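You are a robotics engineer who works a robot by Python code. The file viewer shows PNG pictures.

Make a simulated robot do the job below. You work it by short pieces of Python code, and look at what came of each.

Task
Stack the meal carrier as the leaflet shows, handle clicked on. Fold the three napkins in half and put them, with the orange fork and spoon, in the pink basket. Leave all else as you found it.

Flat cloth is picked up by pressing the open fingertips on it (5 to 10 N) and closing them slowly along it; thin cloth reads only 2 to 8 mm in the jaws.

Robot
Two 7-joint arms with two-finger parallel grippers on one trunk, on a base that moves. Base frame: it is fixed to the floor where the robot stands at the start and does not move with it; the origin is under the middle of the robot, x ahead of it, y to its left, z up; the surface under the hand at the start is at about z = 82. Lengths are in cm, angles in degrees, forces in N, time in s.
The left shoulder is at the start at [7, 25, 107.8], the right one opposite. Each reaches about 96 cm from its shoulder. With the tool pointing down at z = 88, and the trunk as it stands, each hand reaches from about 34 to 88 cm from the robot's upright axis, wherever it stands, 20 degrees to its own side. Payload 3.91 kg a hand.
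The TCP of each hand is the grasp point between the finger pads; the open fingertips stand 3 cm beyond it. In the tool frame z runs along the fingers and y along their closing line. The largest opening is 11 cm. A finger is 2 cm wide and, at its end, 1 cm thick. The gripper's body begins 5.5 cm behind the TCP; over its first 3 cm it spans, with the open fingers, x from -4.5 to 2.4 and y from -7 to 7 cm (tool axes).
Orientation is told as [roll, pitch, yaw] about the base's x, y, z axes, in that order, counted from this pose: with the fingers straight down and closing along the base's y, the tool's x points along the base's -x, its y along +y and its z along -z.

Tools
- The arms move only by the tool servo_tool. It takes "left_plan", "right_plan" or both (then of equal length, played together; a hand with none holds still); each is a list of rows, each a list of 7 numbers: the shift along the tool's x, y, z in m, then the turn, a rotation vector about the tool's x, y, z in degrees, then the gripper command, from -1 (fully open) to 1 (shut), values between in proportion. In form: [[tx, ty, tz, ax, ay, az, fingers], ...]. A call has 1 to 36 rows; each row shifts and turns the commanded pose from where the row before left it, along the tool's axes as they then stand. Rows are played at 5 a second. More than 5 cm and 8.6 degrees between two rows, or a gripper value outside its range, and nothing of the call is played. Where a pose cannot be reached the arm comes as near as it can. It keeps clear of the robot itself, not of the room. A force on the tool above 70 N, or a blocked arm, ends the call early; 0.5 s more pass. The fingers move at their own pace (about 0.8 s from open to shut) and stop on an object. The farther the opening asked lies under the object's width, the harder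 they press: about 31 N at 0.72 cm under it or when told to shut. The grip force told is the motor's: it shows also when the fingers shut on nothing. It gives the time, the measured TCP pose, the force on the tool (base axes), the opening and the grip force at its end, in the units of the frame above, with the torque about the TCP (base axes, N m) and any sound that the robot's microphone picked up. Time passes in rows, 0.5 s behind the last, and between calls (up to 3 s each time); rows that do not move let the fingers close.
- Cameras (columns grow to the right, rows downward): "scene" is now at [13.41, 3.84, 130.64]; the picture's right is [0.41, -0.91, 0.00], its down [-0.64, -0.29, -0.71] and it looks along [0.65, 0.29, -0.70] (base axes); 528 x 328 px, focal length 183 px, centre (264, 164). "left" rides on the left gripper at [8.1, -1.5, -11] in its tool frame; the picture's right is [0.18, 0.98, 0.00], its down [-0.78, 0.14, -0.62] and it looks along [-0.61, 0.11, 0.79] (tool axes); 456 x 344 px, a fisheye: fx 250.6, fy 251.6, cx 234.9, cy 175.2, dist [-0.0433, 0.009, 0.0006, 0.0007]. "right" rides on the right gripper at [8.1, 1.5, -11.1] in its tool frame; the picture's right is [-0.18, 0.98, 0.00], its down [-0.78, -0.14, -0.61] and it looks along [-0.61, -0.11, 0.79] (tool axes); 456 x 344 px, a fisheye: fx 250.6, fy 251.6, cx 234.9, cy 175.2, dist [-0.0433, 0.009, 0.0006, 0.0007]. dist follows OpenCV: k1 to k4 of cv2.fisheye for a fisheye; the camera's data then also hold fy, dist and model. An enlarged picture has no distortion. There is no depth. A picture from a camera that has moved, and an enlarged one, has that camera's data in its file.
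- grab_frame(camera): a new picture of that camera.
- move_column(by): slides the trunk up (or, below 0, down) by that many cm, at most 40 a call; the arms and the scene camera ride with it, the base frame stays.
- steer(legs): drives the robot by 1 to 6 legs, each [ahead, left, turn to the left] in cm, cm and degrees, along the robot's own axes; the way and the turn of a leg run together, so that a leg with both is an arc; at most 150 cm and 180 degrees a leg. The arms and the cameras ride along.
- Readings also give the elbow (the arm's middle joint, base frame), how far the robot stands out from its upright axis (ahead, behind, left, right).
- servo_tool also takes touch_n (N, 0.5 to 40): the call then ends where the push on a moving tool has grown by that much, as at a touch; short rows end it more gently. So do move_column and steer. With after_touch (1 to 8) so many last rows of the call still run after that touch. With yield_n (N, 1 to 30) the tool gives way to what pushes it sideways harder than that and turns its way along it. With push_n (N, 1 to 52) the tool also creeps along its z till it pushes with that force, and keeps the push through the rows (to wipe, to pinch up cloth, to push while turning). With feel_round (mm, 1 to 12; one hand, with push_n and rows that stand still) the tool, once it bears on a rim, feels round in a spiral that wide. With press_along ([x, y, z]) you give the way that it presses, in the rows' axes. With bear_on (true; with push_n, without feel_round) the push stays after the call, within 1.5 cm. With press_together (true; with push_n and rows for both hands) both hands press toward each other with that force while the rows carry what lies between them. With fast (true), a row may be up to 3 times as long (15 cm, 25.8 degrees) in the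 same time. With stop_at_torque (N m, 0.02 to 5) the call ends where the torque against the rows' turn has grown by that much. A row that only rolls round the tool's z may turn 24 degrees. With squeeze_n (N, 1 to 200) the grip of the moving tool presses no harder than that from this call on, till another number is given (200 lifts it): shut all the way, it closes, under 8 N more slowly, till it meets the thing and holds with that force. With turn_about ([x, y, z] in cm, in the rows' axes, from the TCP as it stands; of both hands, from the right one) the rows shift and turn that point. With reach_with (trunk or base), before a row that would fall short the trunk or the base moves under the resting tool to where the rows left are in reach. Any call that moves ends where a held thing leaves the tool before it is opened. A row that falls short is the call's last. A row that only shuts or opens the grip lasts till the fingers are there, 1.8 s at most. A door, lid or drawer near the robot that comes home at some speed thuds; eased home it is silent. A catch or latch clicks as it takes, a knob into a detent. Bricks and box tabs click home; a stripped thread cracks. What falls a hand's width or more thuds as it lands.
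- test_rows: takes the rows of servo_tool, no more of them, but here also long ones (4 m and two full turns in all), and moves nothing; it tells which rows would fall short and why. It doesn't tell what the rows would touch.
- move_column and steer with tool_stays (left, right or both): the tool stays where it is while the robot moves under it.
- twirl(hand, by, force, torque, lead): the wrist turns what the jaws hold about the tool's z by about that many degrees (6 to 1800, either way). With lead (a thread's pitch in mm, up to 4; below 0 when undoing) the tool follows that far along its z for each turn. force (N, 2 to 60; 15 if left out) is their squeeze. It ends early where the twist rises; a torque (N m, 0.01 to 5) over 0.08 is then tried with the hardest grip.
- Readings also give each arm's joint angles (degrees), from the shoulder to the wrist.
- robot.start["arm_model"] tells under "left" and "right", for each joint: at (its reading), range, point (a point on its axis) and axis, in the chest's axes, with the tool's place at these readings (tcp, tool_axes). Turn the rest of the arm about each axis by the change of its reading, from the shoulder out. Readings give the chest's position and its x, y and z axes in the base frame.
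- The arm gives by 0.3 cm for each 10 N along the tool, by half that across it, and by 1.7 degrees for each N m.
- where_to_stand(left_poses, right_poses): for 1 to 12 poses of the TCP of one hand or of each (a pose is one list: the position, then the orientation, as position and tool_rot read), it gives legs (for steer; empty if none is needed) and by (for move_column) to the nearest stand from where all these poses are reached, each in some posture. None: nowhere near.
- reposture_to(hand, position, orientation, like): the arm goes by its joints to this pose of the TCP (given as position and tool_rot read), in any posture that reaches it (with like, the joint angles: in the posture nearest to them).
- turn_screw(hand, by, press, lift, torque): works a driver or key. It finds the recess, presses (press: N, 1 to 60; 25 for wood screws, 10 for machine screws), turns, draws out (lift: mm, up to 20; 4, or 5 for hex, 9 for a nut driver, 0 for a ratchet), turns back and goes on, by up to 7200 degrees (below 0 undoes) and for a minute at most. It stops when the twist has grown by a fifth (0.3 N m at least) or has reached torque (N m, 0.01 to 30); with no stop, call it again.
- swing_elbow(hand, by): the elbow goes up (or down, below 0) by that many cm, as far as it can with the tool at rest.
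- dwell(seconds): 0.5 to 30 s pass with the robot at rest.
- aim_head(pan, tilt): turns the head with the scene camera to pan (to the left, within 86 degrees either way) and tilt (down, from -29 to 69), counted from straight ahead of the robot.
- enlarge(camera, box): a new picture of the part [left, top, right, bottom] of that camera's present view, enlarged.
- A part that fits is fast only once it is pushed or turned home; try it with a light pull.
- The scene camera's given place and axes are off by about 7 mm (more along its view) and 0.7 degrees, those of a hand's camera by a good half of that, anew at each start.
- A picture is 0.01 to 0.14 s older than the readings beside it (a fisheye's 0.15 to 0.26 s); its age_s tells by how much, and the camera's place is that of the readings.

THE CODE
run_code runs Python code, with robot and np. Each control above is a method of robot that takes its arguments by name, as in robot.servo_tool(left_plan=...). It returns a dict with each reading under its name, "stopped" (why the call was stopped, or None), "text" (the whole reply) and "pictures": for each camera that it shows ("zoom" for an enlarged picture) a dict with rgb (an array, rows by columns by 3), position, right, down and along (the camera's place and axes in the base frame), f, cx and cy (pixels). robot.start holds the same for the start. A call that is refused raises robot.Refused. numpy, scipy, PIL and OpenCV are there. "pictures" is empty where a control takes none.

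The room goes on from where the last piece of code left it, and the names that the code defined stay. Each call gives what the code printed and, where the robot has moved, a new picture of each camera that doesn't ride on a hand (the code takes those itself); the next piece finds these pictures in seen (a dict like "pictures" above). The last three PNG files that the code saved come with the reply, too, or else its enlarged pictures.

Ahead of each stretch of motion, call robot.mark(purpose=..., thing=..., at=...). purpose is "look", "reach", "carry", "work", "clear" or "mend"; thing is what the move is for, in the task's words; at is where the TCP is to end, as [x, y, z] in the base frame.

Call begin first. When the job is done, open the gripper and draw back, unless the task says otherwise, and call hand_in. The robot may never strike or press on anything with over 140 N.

Request:
begin()

```text
The code runs in /workdir/runs/start0.
t: 0.0
left_position: [37.59, 42.46, 101.36]
left_tool_rot: [0.0, -0.3, 0.5]
left_wrist_force: [0.0, 0.0, 0.0]
left_moment: [0.0, 0.0, 0.0]
left_grip_width: 11.01
left_gripper_force: 0.1
left_joint angles: [7.2, 98.1, 11.5, 128.8, 107.8, -98.9, 41.0]
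left_elbow: [8.19, 64.52, 114.02]
right_position: [58.03, 2.69, 104.02]
right_tool_rot: [0.3, 0.2, -0.3]
right_wrist_force: [0.0, 0.0, 0.0]
right_moment: [0.0, 0.0, 0.0]
right_grip_width: 11.01
right_gripper_force: 0.1
right_joint angles: [104.3, 13.0, -86.4, 84.7, -76.5, 97.6, -106.7]
right_elbow: [45.19, -32.0, 117.7]
trunk travel left (down, up): [-51.3, 42.7]
robot x, y, heading: [-0.23, -0.07, 0.0]
stands out: [63.0, 29.0, 73.0, 39.0]
chest position: [0.35, 0.18, 107.74]
chest axes: [[1.0, 0.0, -0.0032], [0.0, 1.0, -0.0017], [0.0032, 0.0017, 1.0]]
head pan, tilt: [24.4, 44.3]
at 0 s; pictures: scene
```

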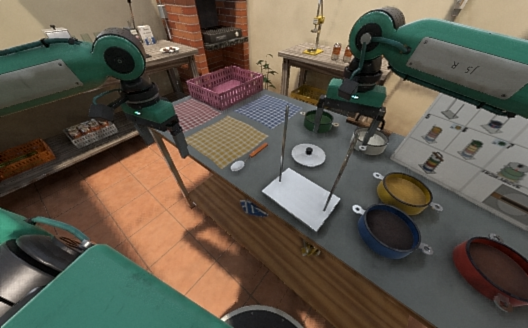

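```python
from PIL import Image
import cv2
def save(p,name,scale=1):
    im=Image.fromarray(p['rgb'].astype('uint8'))
    if scale!=1: im=im.resize((int(im.width*scale),int(im.height*scale)),Image.LANCZOS)
    im.save(name)
print(robot.start.keys())
s=robot.start['pictures']['scene']
print({k:v for k,v in s.items() if k!='rgb'})
z=robot.enlarge(camera='scene',box=[380,80,528,250])
print(z['text'])
print(z['pictures']['zoom']['rgb'].shape)
save(z['pictures']['zoom'],'a.png')
z=robot.enlarge(camera='scene',box=[140,50,340,200]);save(z['pictures']['zoom'],'b.png')
z=robot.enlarge(camera='scene',box=[240,90,440,270]);save(z['pictures']['zoom'],'c.png')
```

```text
dict_keys(['stopped', 'text', 't', 'left_position', 'left_tool_rot', 'left_wrist_force', 'left_moment', 'left_grip_width', 'left_gripper_force', 'left_joint angles', 'left_elbow', 'right_position', 'right_tool_rot', 'right_wrist_force', 'right_moment', 'right_grip_width', 'right_gripper_force', 'right_joint angles', 'right_elbow', 'trunk travel left (down, up)', 'robot x, y, heading', 'stands out', 'chest position', 'chest axes', 'head pan, tilt', 'pictures', 'arm_model'])
{'position': array([ 13.41,   3.84, 130.64]), 'right': array([ 4.135e-01, -9.105e-01,  2.000e-04]), 'down': array([-0.6383, -0.2901, -0.713 ]), 'along': array([ 0.6493,  0.2947, -0.7011]), 'f': 183.1, 'cx': 264.0, 'cy': 164.0, 'age_s': 0.109}
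1.93 times; it has an f, cx and cy of its own
(328, 528, 3)
at 0 s; pictures: a.png, b.png, c.png
```

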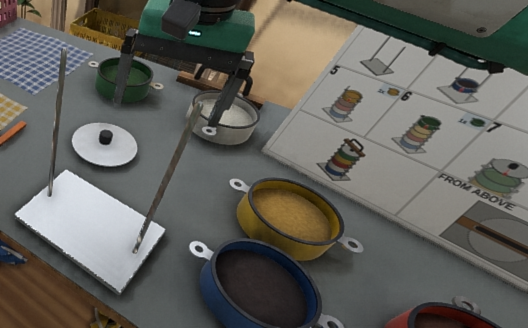

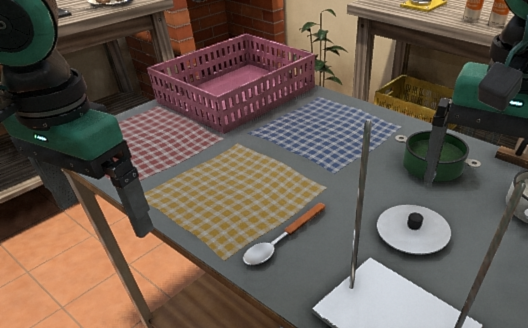

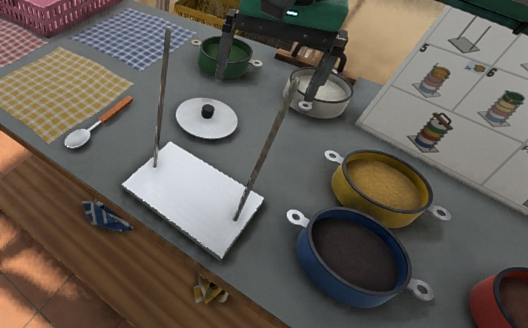

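```python
r=robot.grab_frame(camera='right');print(r['text']);save(r['pictures']['right'],'a.png',2)
print({k:v for k,v in r['pictures']['right'].items() if k!='rgb'})
r=robot.grab_frame(camera='left');save(r['pictures']['left'],'b.png',2)
print(robot.start['arm_model'])
print(robot.start['text'])
```

```text
taken
{'position': array([ 50.04,   4.12, 115.09]), 'right': array([0.1821, 0.9833, 0.0036]), 'down': array([ 0.7777, -0.1463,  0.6115]), 'along': array([ 0.6018, -0.1086, -0.7913]), 'f': 250.6, 'cx': 234.9, 'cy': 175.2, 'fy': 251.6, 'dist': array([-0.0433,  0.009 ,  0.0006,  0.0007]), 'model': 'fisheye', 'age_s': 0.157}
{'left': {'at': [7.15, 98.1, 11.49, 128.82, 107.81, -98.85, 41.04], 'range': [[-66.0, 170.0], [-23.0, 147.0], [-147.0, 147.0], [2.0, 144.0], [-164.0, 164.0], [-115.0, 115.0], [-172.0, 172.0]], 'point': [[6.65, 17.26, 0.08], [6.65, 24.82, 0.1], [6.44, 36.7, 1.79], [7.82, 64.35, 6.4], [17.85, 58.25, 8.93], [36.69, 42.07, 12.98], [36.76, 42.09, 7.48]], 'axis': [[0.0, -1.0, -0.0017], [0.9918, -0.0002, 0.1277], [0.018, -0.9898, -0.1414], [0.3215, 0.1397, -0.9365], [-0.7489, 0.6428, -0.1612], [-0.6501, -0.7598, -0.0099], [-0.0121, -0.0027, 0.9999]], 'slides': [False, False, False, False, False, False, False], 'tcp': [36.92, 42.12, -6.02], 'tool_axes': [[-0.9999, -0.0085, -0.0121], [-0.0085, 1.0, 0.0026], [0.0121, 0.0027, -0.9999]]}, 'right': {'at': [104.3, 12.97, -86.4, 84.65, -76.47, 97.61, -106.67], 'range': [[-66.0, 170.0], [-23.0, 147.0], [-147.0, 147.0], [2.0, 144.0], [-164.0, 164.0], [-115.0, 115.0], [-172.0, 172.0]], 'point': [[6.65, -17.62, 0.03], [6.65, -25.18, 0.01], [17.97, -27.88, 2.93], [44.79, -32.23, 9.99], [50.05, -21.65, 12.11], [57.3, 2.18, 15.65], [57.31, 2.23, 10.15]], 'axis': [[0.0, -1.0, -0.0017], [0.2502, 0.0016, -0.9682], [0.9435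, -0.2249, 0.2434], [-0.2633, -0.0629, 0.9627], [0.2882, 0.9472, 0.1407], [-0.9567, 0.2911, 0.0003], [0.0022, 0.0081, -1.0]], 'slides': [False, False, False, False, False, False, False], 'tcp': [57.34, 2.34, -3.35], 'tool_axes': [[-1.0, 0.0044, -0.0022], [0.0043, 1.0, 0.0081], [0.0022, 0.0081, -1.0]]}}
t: 0.0
left_position: [37.59, 42.46, 101.36]
left_tool_rot: [0.0, -0.3, 0.5]
left_wrist_force: [0.0, 0.0, 0.0]
left_moment: [0.0, 0.0, 0.0]
left_grip_width: 11.01
left_gripper_force: 0.1
left_joint angles: [7.2, 98.1, 11.5, 128.8, 107.8, -98.9, 41.0]
left_elbow: [8.19, 64.52, 114.02]
right_position: [58.03, 2.69, 104.02]
right_tool_rot: [0.3, 0.2, -0.3]
right_wrist_force: [0.0, 0.0, 0.0]
right_moment: [0.0, 0.0, 0.0]
right_grip_width: 11.01
right_gripper_force: 0.1
right_joint angles: [104.3, 13.0, -86.4, 84.7, -76.5, 97.6, -106.7]
right_elbow: [45.19, -32.0, 117.7]
trunk travel left (down, up): [-51.3, 42.7]
robot x, y, heading: [-0.23, -0.07, 0.0]
stands out: [63.0, 29.0, 73.0, 39.0]
chest position: [0.35, 0.18, 107.74]
chest axes: [[1.0, 0.0, -0.0032], [0.0, 1.0, -0.0017], [0.0032, 0.0017, 1.0]]
head pan, tilt: [24.4, 44.3]
at 0 s; pictures: a.png, b.png
```

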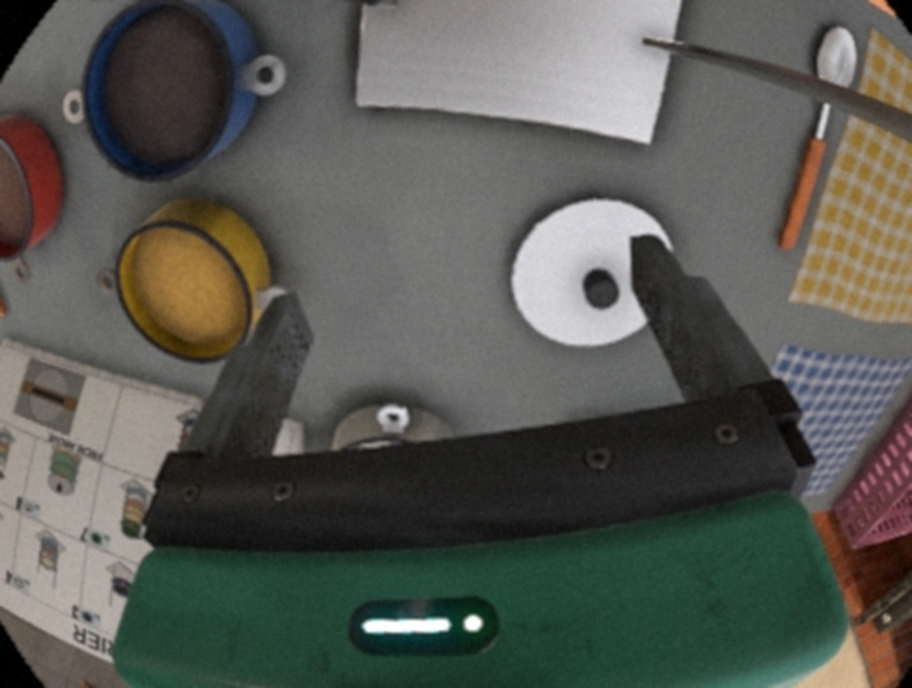

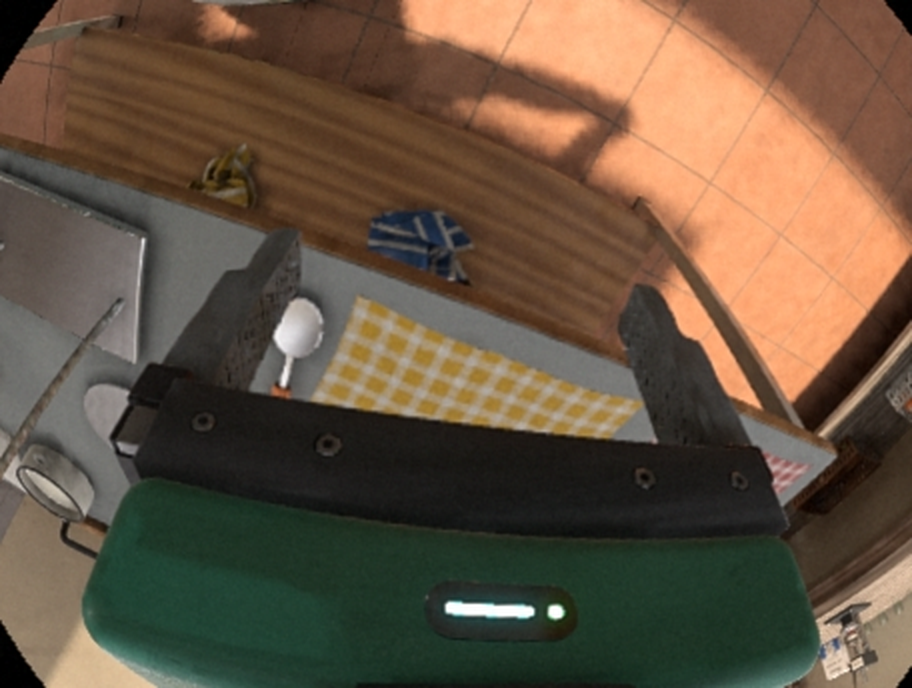

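```python
P0=robot.start['pictures']['scene']
robot.mark(purpose='look',thing='leaflet',at=[58.03,2.69,104.02])
r=robot.aim_head(pan=-22,tilt=35)
print(r['text'])
P1=robot.grab_frame(camera='scene')['pictures']['scene']
save(P1,'a.png',2)
```

```text
t: 1.5
left_position: [37.55, 42.45, 101.35]
left_tool_rot: [-0.1, -0.3, 0.5]
left_wrist_force: [-0.1, 0.0, -0.1]
left_moment: [0.0, -0.01, 0.0]
left_grip_width: 11.01
left_gripper_force: 0.0
left_joint angles: [7.3, 98.0, 11.4, 128.8, 107.8, -99.0, 41.1]
left_elbow: [8.22, 64.6, 113.91]
right_position: [58.0, 2.69, 104.06]
right_tool_rot: [0.2, 0.3, -0.3]
right_wrist_force: [0.1, 0.1, -0.2]
right_moment: [-0.01, 0.02, 0.01]
right_grip_width: 11.01
right_gripper_force: 0.1
right_joint angles: [104.3, 12.9, -86.4, 84.6, -76.4, 97.7, -106.7]
right_elbow: [45.19, -32.0, 117.7]
trunk travel left (down, up): [-51.3, 42.7]
robot x, y, heading: [-0.23, -0.07, 0.0]
stands out: [63.0, 29.0, 73.0, 39.0]
chest position: [0.35, 0.18, 107.74]
chest axes: [[1.0, 0.0, -0.0032], [0.0, 1.0, -0.0017], [0.0032, 0.0017, 1.0]]
head pan, tilt: [-21.9, 35.1]
at 2 s; pictures: scene, a.png
```

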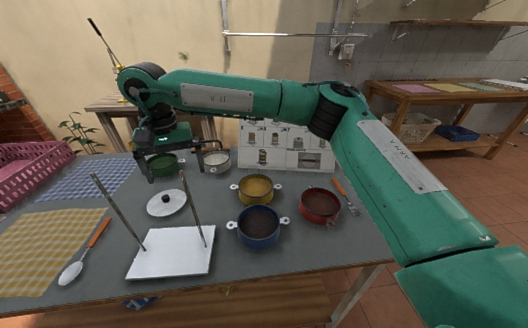

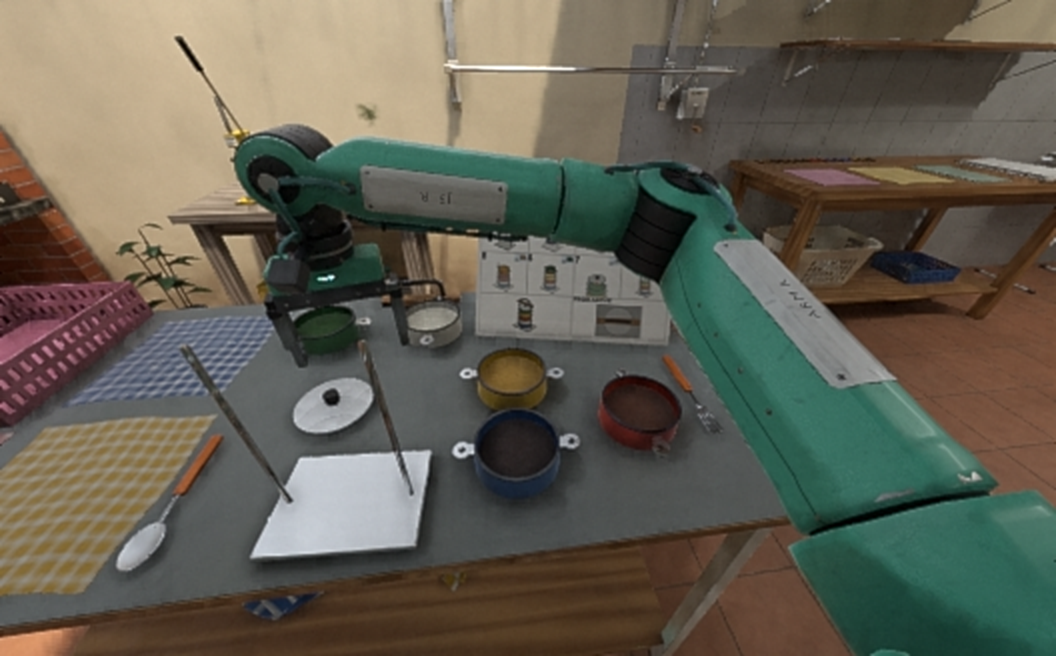

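```python
def zoom(cam,box,name,scale=2):
    z=robot.enlarge(camera=cam,box=box)['pictures']['zoom']
    save(z,name,scale); return z
Z1=zoom('scene',[235,105,340,175],'a.png')
Z2=zoom('scene',[135,130,245,200],'b.png')
Z3=zoom('right',[0,160,120,340],'c.png')
```

```text
at 2 s; pictures: a.png, b.png, c.png
```

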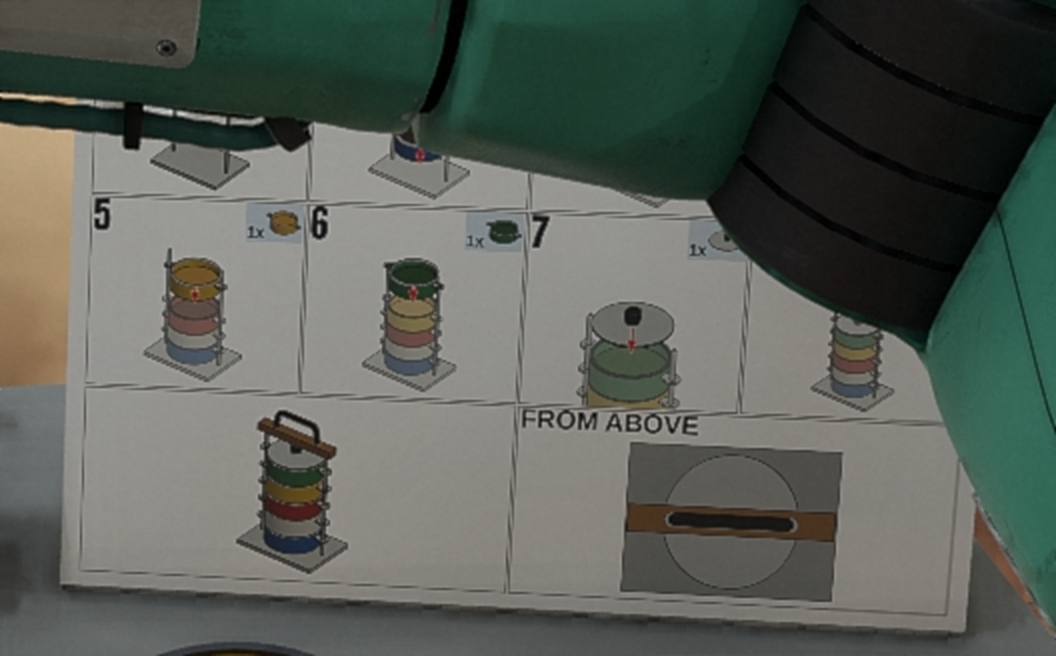

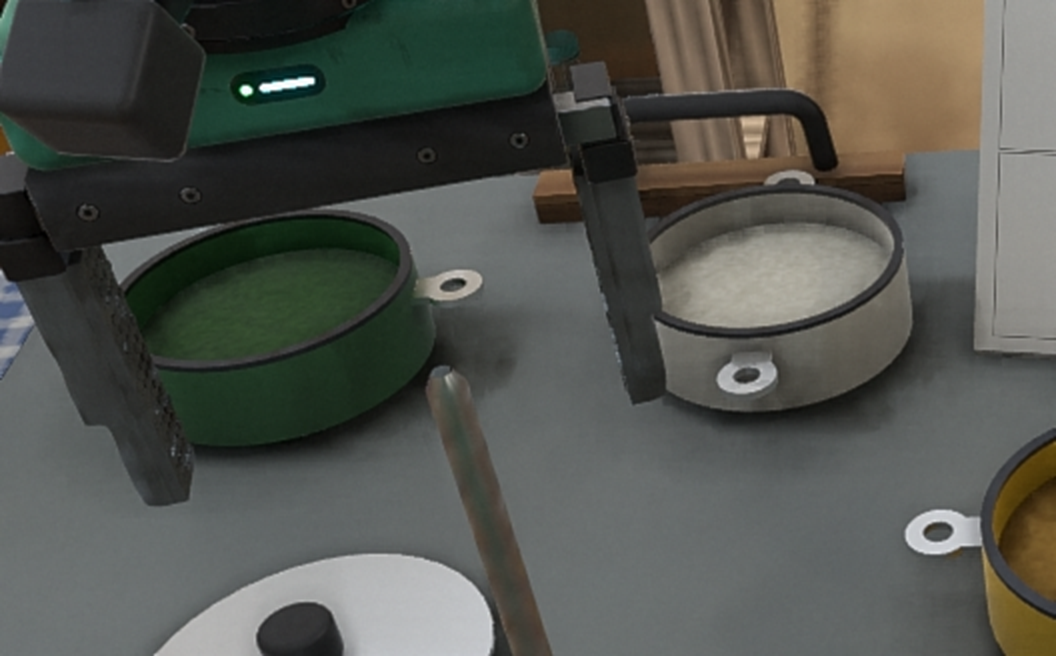

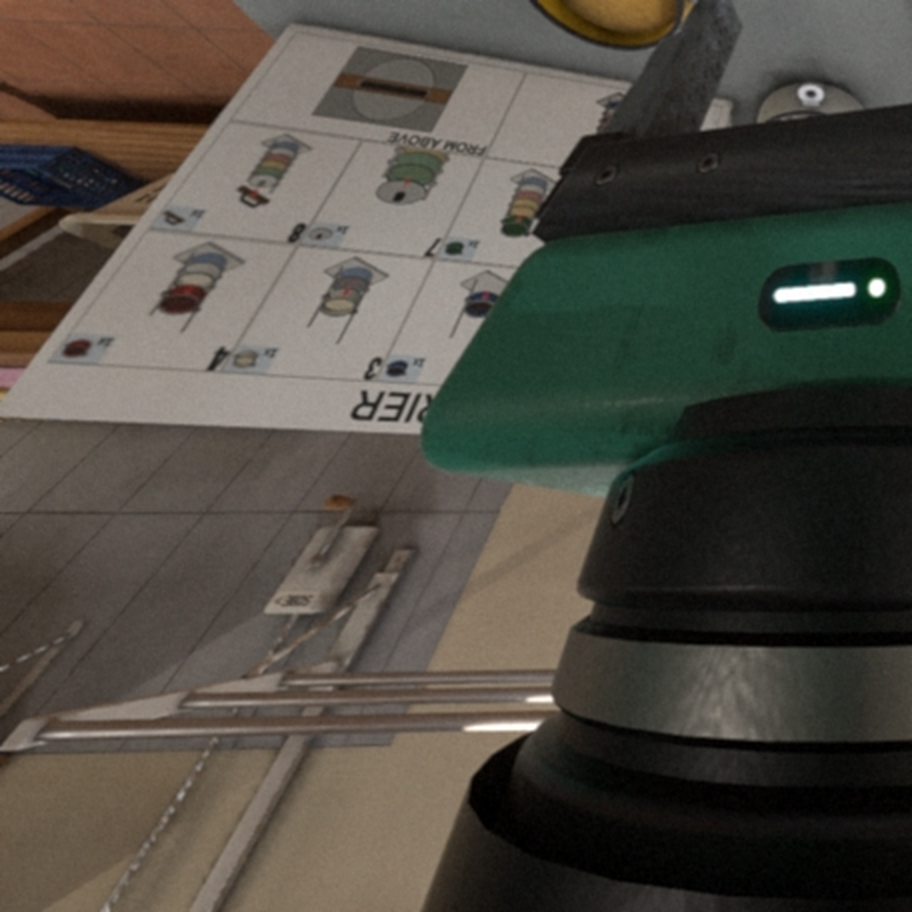

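```python
Z4=zoom('right',[0,200,75,300],'a.png')
Z5=zoom('scene',[215,165,305,255],'b.png')
Z6=zoom('scene',[85,160,235,290],'c.png')
for z in (Z4,Z5,Z6): print({k:v for k,v in z.items() if k!='rgb'},z['rgb'].shape)
```

```text
{'position': array([ 50.03,   4.13, 115.13]), 'right': array([0.1822, 0.9833, 0.0025]), 'down': array([ 0.7783, -0.1457,  0.6108]), 'along': array([ 0.601 , -0.1093, -0.7918]), 'f': 466.0, 'cx': 810.8, 'cy': -14.4, 'age_s': 0.163} (456, 456, 3)
{'position': array([ 14.22,  -3.32, 132.12]), 'right': array([-0.3737, -0.9276,  0.0028]), 'down': array([-0.5355,  0.2133, -0.8171]), 'along': array([ 0.7573, -0.3068, -0.5764]), 'f': 667.3, 'cx': 278.6, 'cy': -3.6, 'age_s': 0.116} (328, 528, 3)
{'position': array([ 14.22,  -3.32, 132.12]), 'right': array([-0.3737, -0.9276,  0.0028]), 'down': array([-0.5355,  0.2133, -0.8171]), 'along': array([ 0.7573, -0.3068, -0.5764]), 'f': 462.0, 'cx': 526.4, 'cy': 10.1, 'age_s': 0.116} (328, 528, 3)
at 2 s; pictures: a.png, b.png, c.png
```

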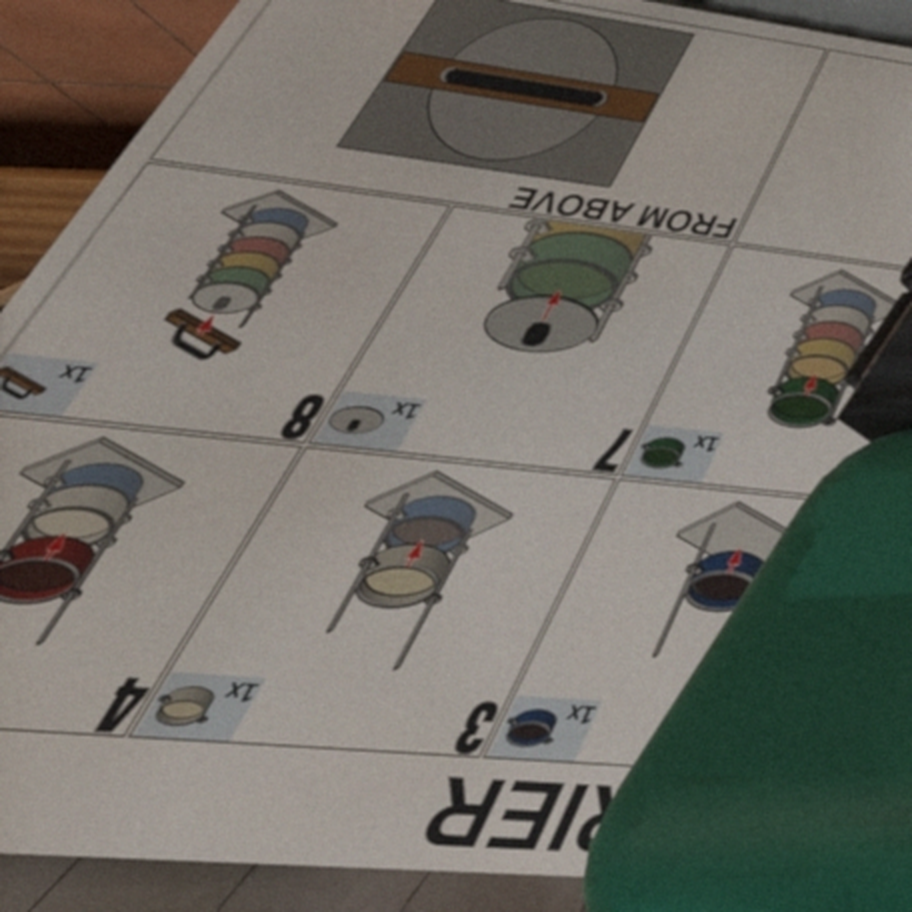

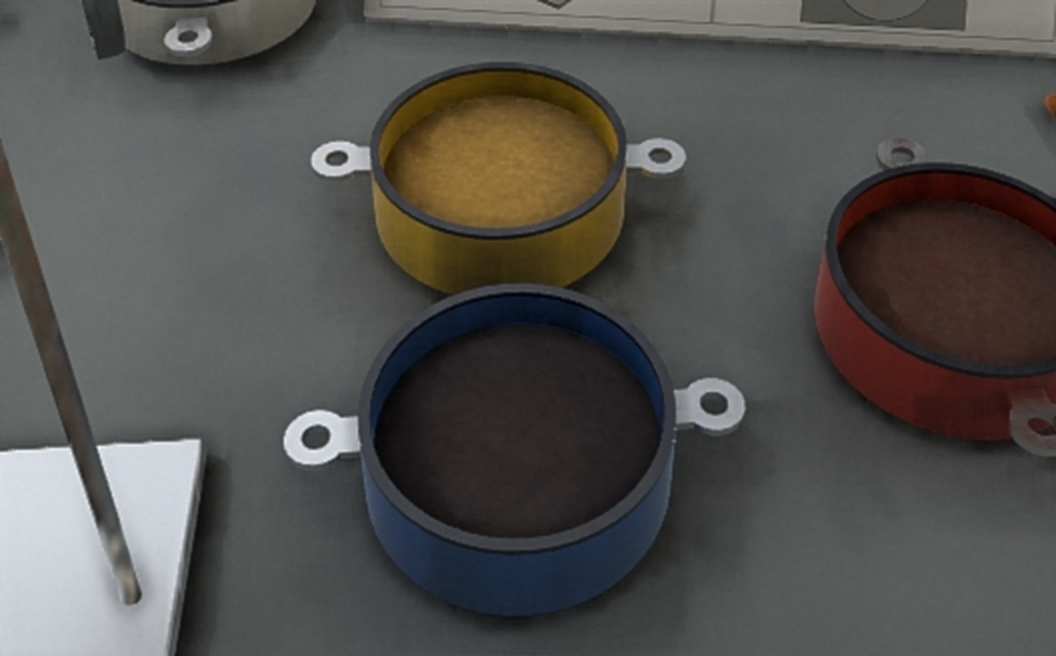

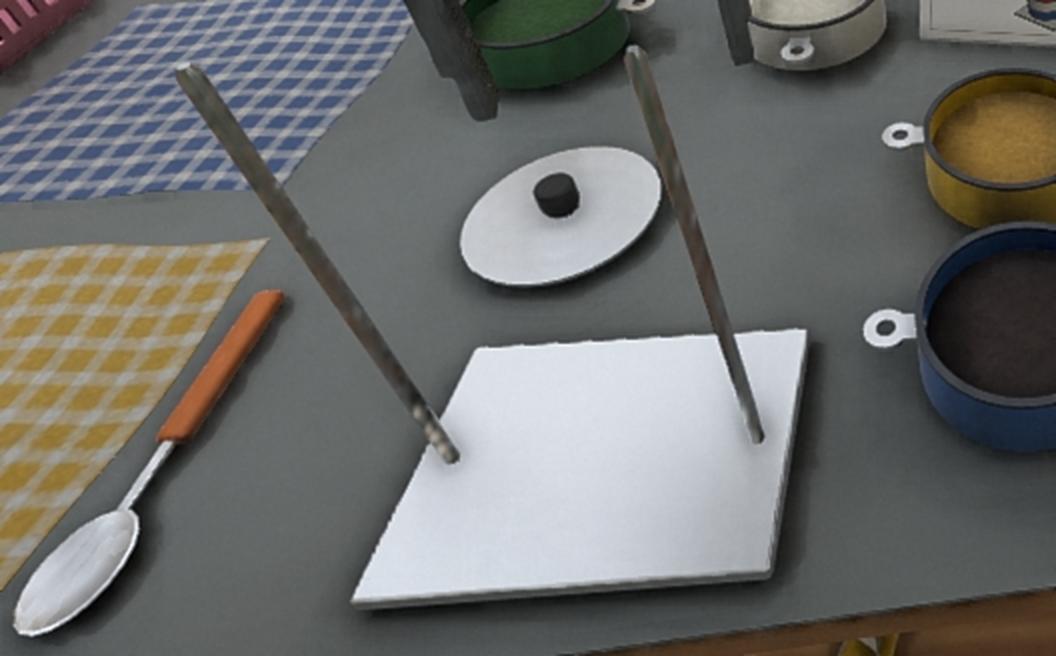

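```python
from scipy.spatial.transform import Rotation as Rot
from scipy.optimize import least_squares
np.set_printoptions(precision=2,suppress=True,linewidth=150)
def ray(p,u,v,sc=1):
    u=u/sc;v=v/sc
    if p.get('model')=='fisheye':
        x=(u-p['cx'])/p['f'];y=(v-p['cy'])/p['fy']
        td=np.hypot(x,y);th=td;k=p['dist']
        for _ in range(20):
            th=td/(1+k[0]*th**2+k[1]*th**4+k[2]*th**6+k[3]*th**8)
        s=np.tan(th)/td if td>1e-9 else 1
        x*=s;y*=s
    else:
        x=(u-p['cx'])/p['f'];y=(v-p['cy'])/p.get('fy',p['f'])
    d=x*np.array(p['right'])+y*np.array(p['down'])+np.array(p['along'])
    return np.array(p['position'],float),d/np.linalg.norm(d)
def onz(p,u,v,z,sc=1):
    o,d=ray(p,u,v,sc);return o+d*(z-o[2])/d[2]
def proj(p,X,sc=1):
    X=np.atleast_2d(X)-np.array(p['position'])
    x=X@np.array(p['right']);y=X@np.array(p['down']);z=X@np.array(p['along'])
    if p.get('model')=='fisheye':
        r=np.hypot(x,y);th=np.arctan2(r,z);k=p['dist']
        td=th*(1+k[0]*th**2+k[1]*th**4+k[2]*th**6+k[3]*th**8)
        return np.c_[p['cx']+p['f']*td*x/r,p['cy']+p['fy']*td*y/r]*sc
    return np.c_[p['cx']+p['f']*x/z,p['cy']+p.get('fy',p['f'])*y/z]*sc
def tri(*rays):
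    A=np.zeros((3,3));b=np.zeros(3)
    for o,d in rays:
        M=np.eye(3)-np.outer(d,d);A+=M;b+=M@o
    X=np.linalg.solve(A,b)
    return X,[float(round(np.linalg.norm(np.cross(X-o,d)),2)) for o,d in rays]
H0=robot.grab_frame(camera='right')['pictures']['right']
HL0=robot.grab_frame(camera='left')['pictures']['left']
R1=zoom('right',[20,0,160,110],'a.png')
R2=zoom('right',[165,0,360,110],'b.png')
R3=zoom('right',[320,0,456,130],'c.png')
```

```text
at 2 s; pictures: a.png, b.png, c.png
```

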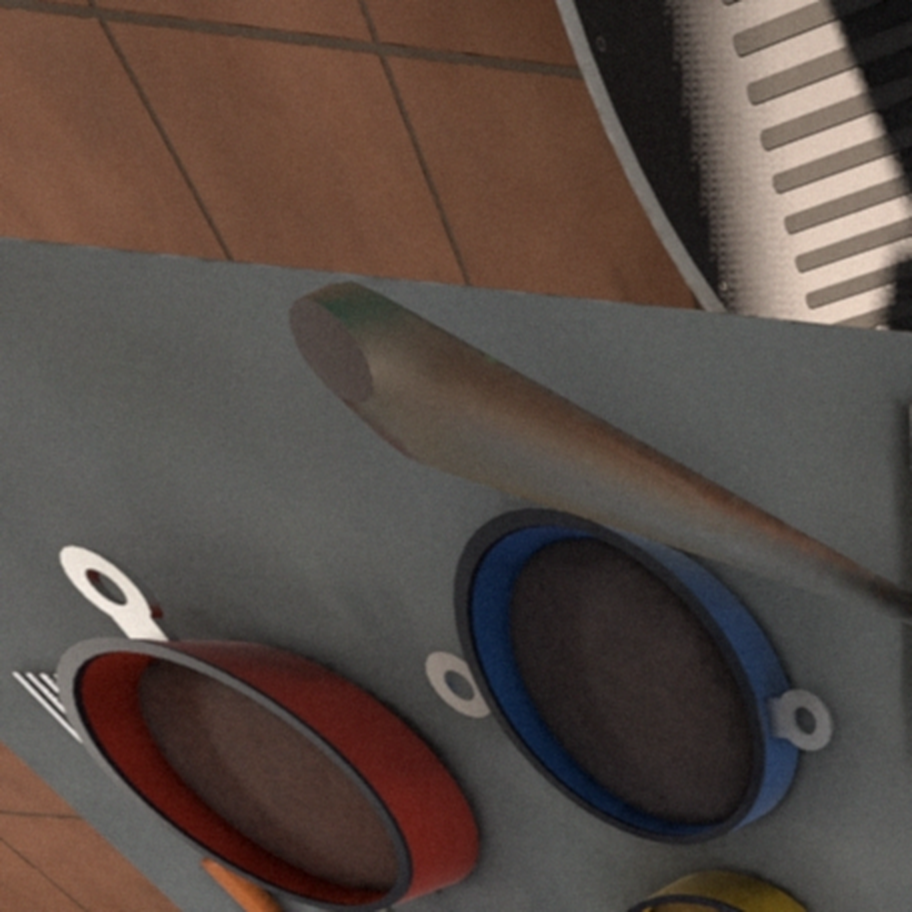

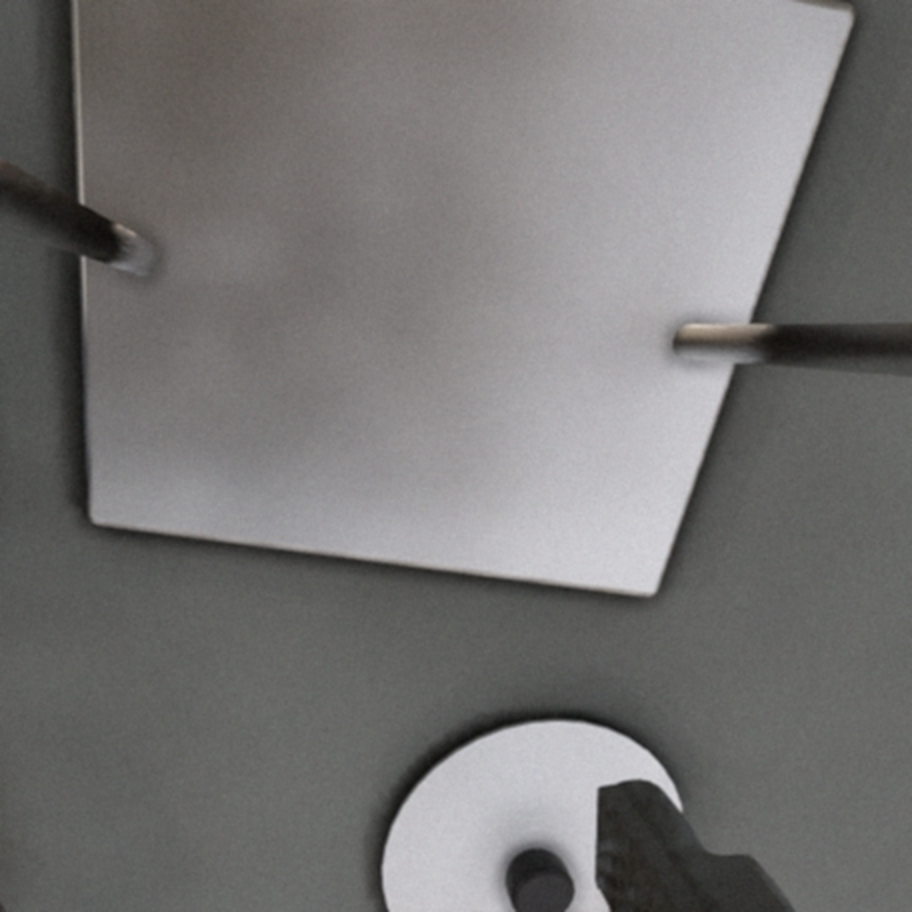

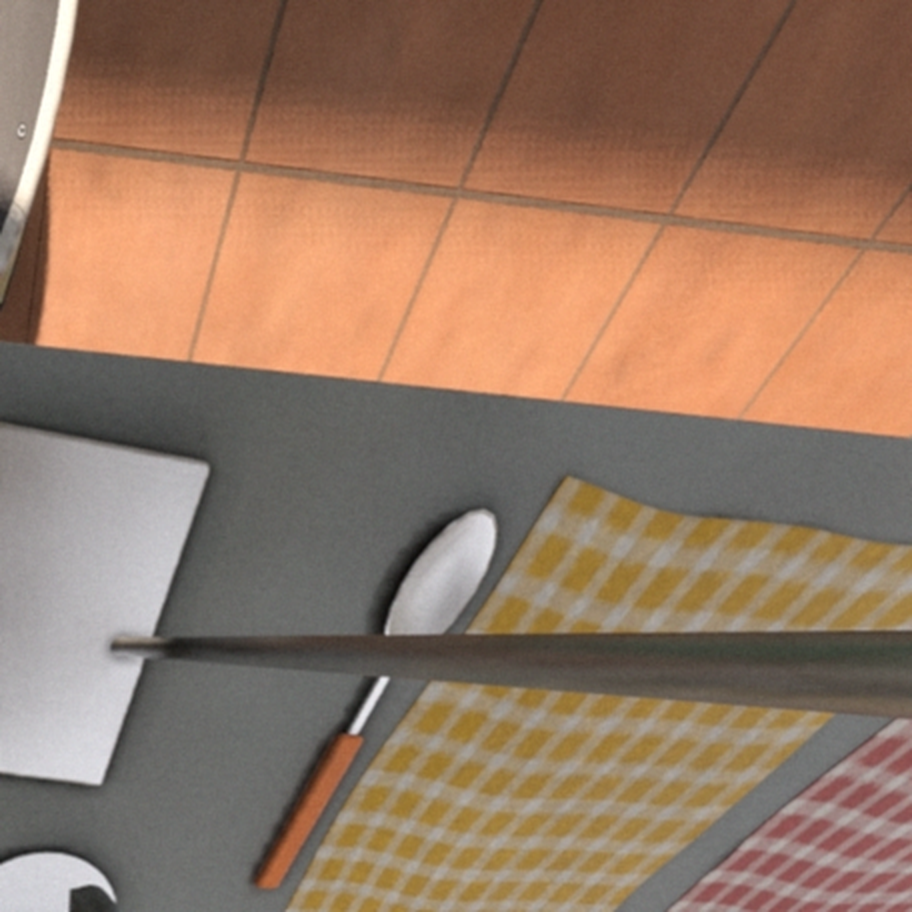

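```python
def T(*a):
    return tri(*[ray(p,u,v,2) for p,u,v in a])
print('plate far right',T((Z6,806,329),(R2,91,520)))
print('plate far left',T((Z6,477,348),(R2,655,594)))
print('plate near left',T((Z6,352,601),(R2,853,10)))
print('rod R base',T((Z6,758,438),(R2,138,256)))
print('rod L base',T((Z6,452,457),(R2,688,342)))
print('rod R top',T((Z6,633,49),(R1,330,350)))
print('blue earL',T((Z5,315,437),(R1,806,719)))
print('blue earR',T((Z5,714,403),(R1,456,684)))
print('knob',T((Z6,554,186),(R2,545,890)))
print('spoon end',T((Z6,267,292),(R3,265,884)))
print('yel ear R',T((Z5,660,156),(H0,106,279)))
print('white ear',T((Z2,746,375),(H0,392,417)))
print('red ear near',T((Z5,1040,425),(R1,105,587)))
```

```text
plate far right (array([53.37, -3.11, 83.41]), [0.55, 0.55])
plate far left (array([59.4 , 15.58, 82.99]), [0.69, 0.69])
plate near left (array([46.12, 20.02, 82.36]), [0.75, 0.75])
rod R base (array([47.32,  0.47, 83.09]), [0.68, 0.68])
rod L base (array([52.35, 16.24, 82.74]), [0.72, 0.72])
rod R top (array([ 47.68,   0.75, 110.28]), [0.46, 0.46])
blue earL (array([49.62, -7.39, 86.05]), [0.46, 0.46])
blue earR (array([ 45.27, -23.3 ,  85.83]), [0.41, 0.41])
knob (array([68.33, 10.66, 86.74]), [0.56, 0.56])
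spoon end (array([69.5 , 28.81, 82.16]), [0.92, 0.92])
yel ear R (array([ 59.21, -27.25,  86.39]), [0.12, 0.12])
white ear (array([75.43, -6.49, 88.37]), [0.1, 0.1])
red ear near (array([ 39.49, -35.62,  85.47]), [0.44, 0.44])
at 2 s; pictures: none, as the robot has not moved
```

```python
Z7=zoom('scene',[290,165,380,240],'a.png')
L1=zoom('left',[0,70,110,200],'b.png')
L2=zoom('left',[0,180,70,300],'c.png')
```

```text
at 2 s; pictures: a.png, b.png, c.png
```

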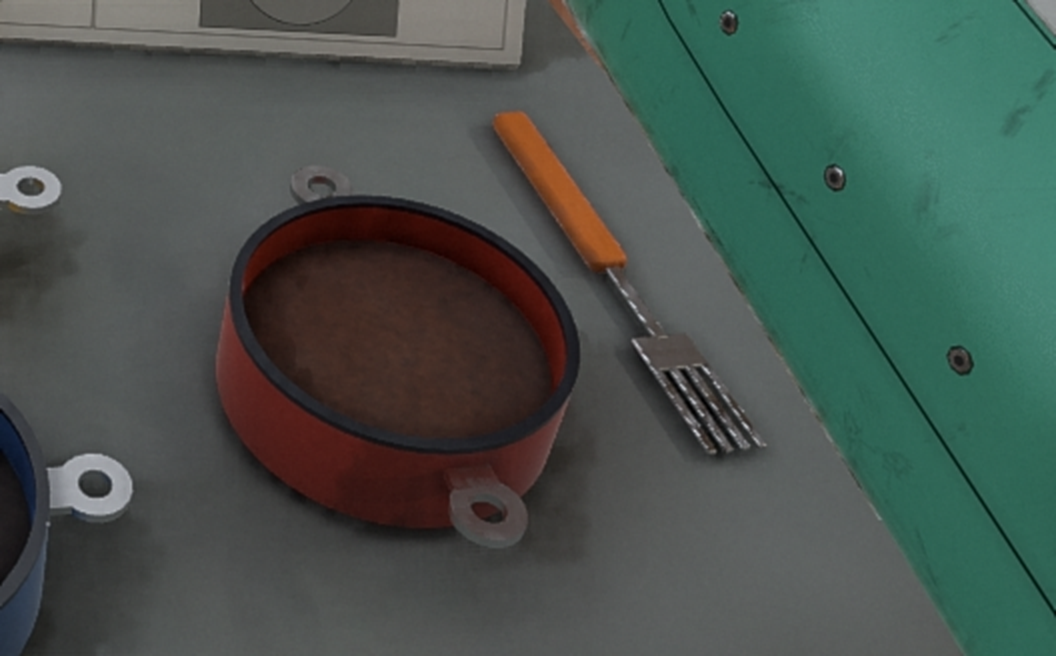

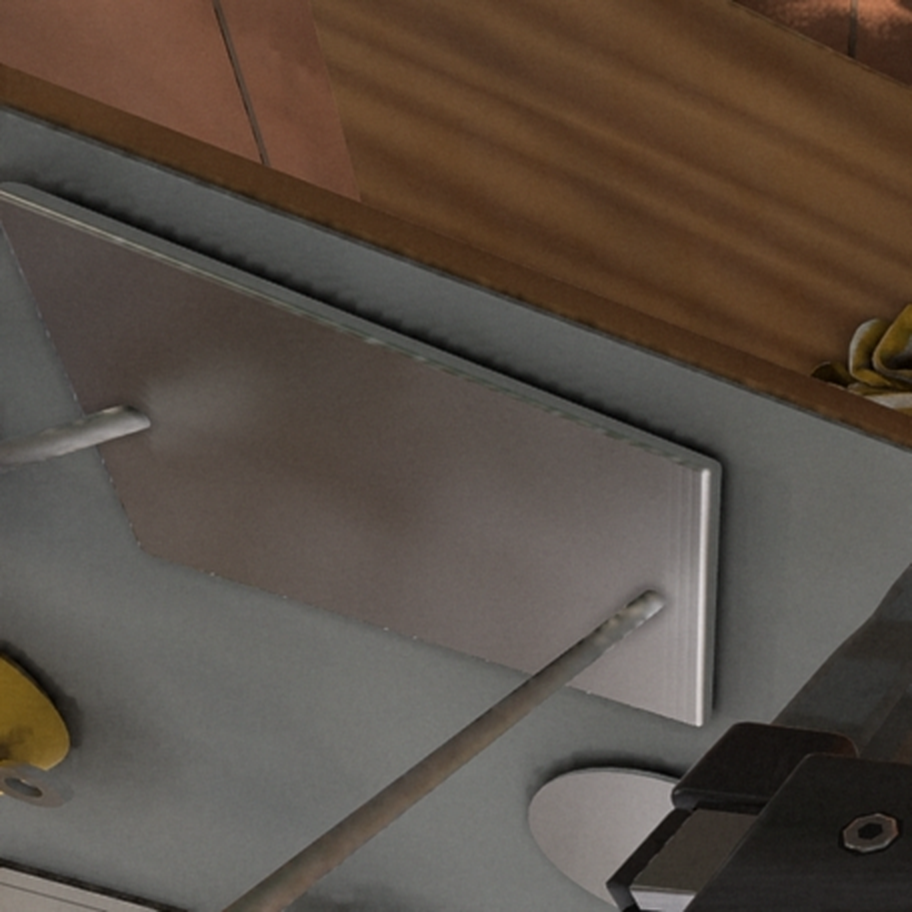

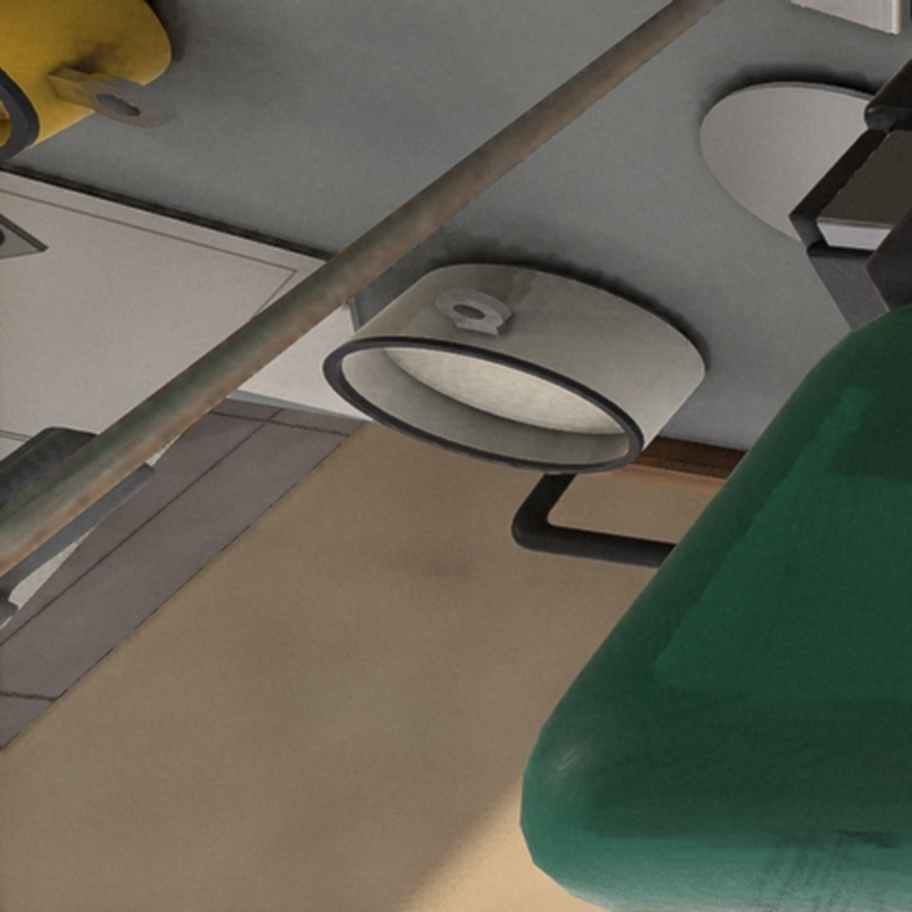

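```python
R4=zoom('right',[70,130,240,280],'a.png')
R5=zoom('right',[240,90,420,260],'b.png')
Z8=zoom('scene',[0,130,135,300],'c.png')
```

```text
at 2 s; pictures: a.png, b.png, c.png
```

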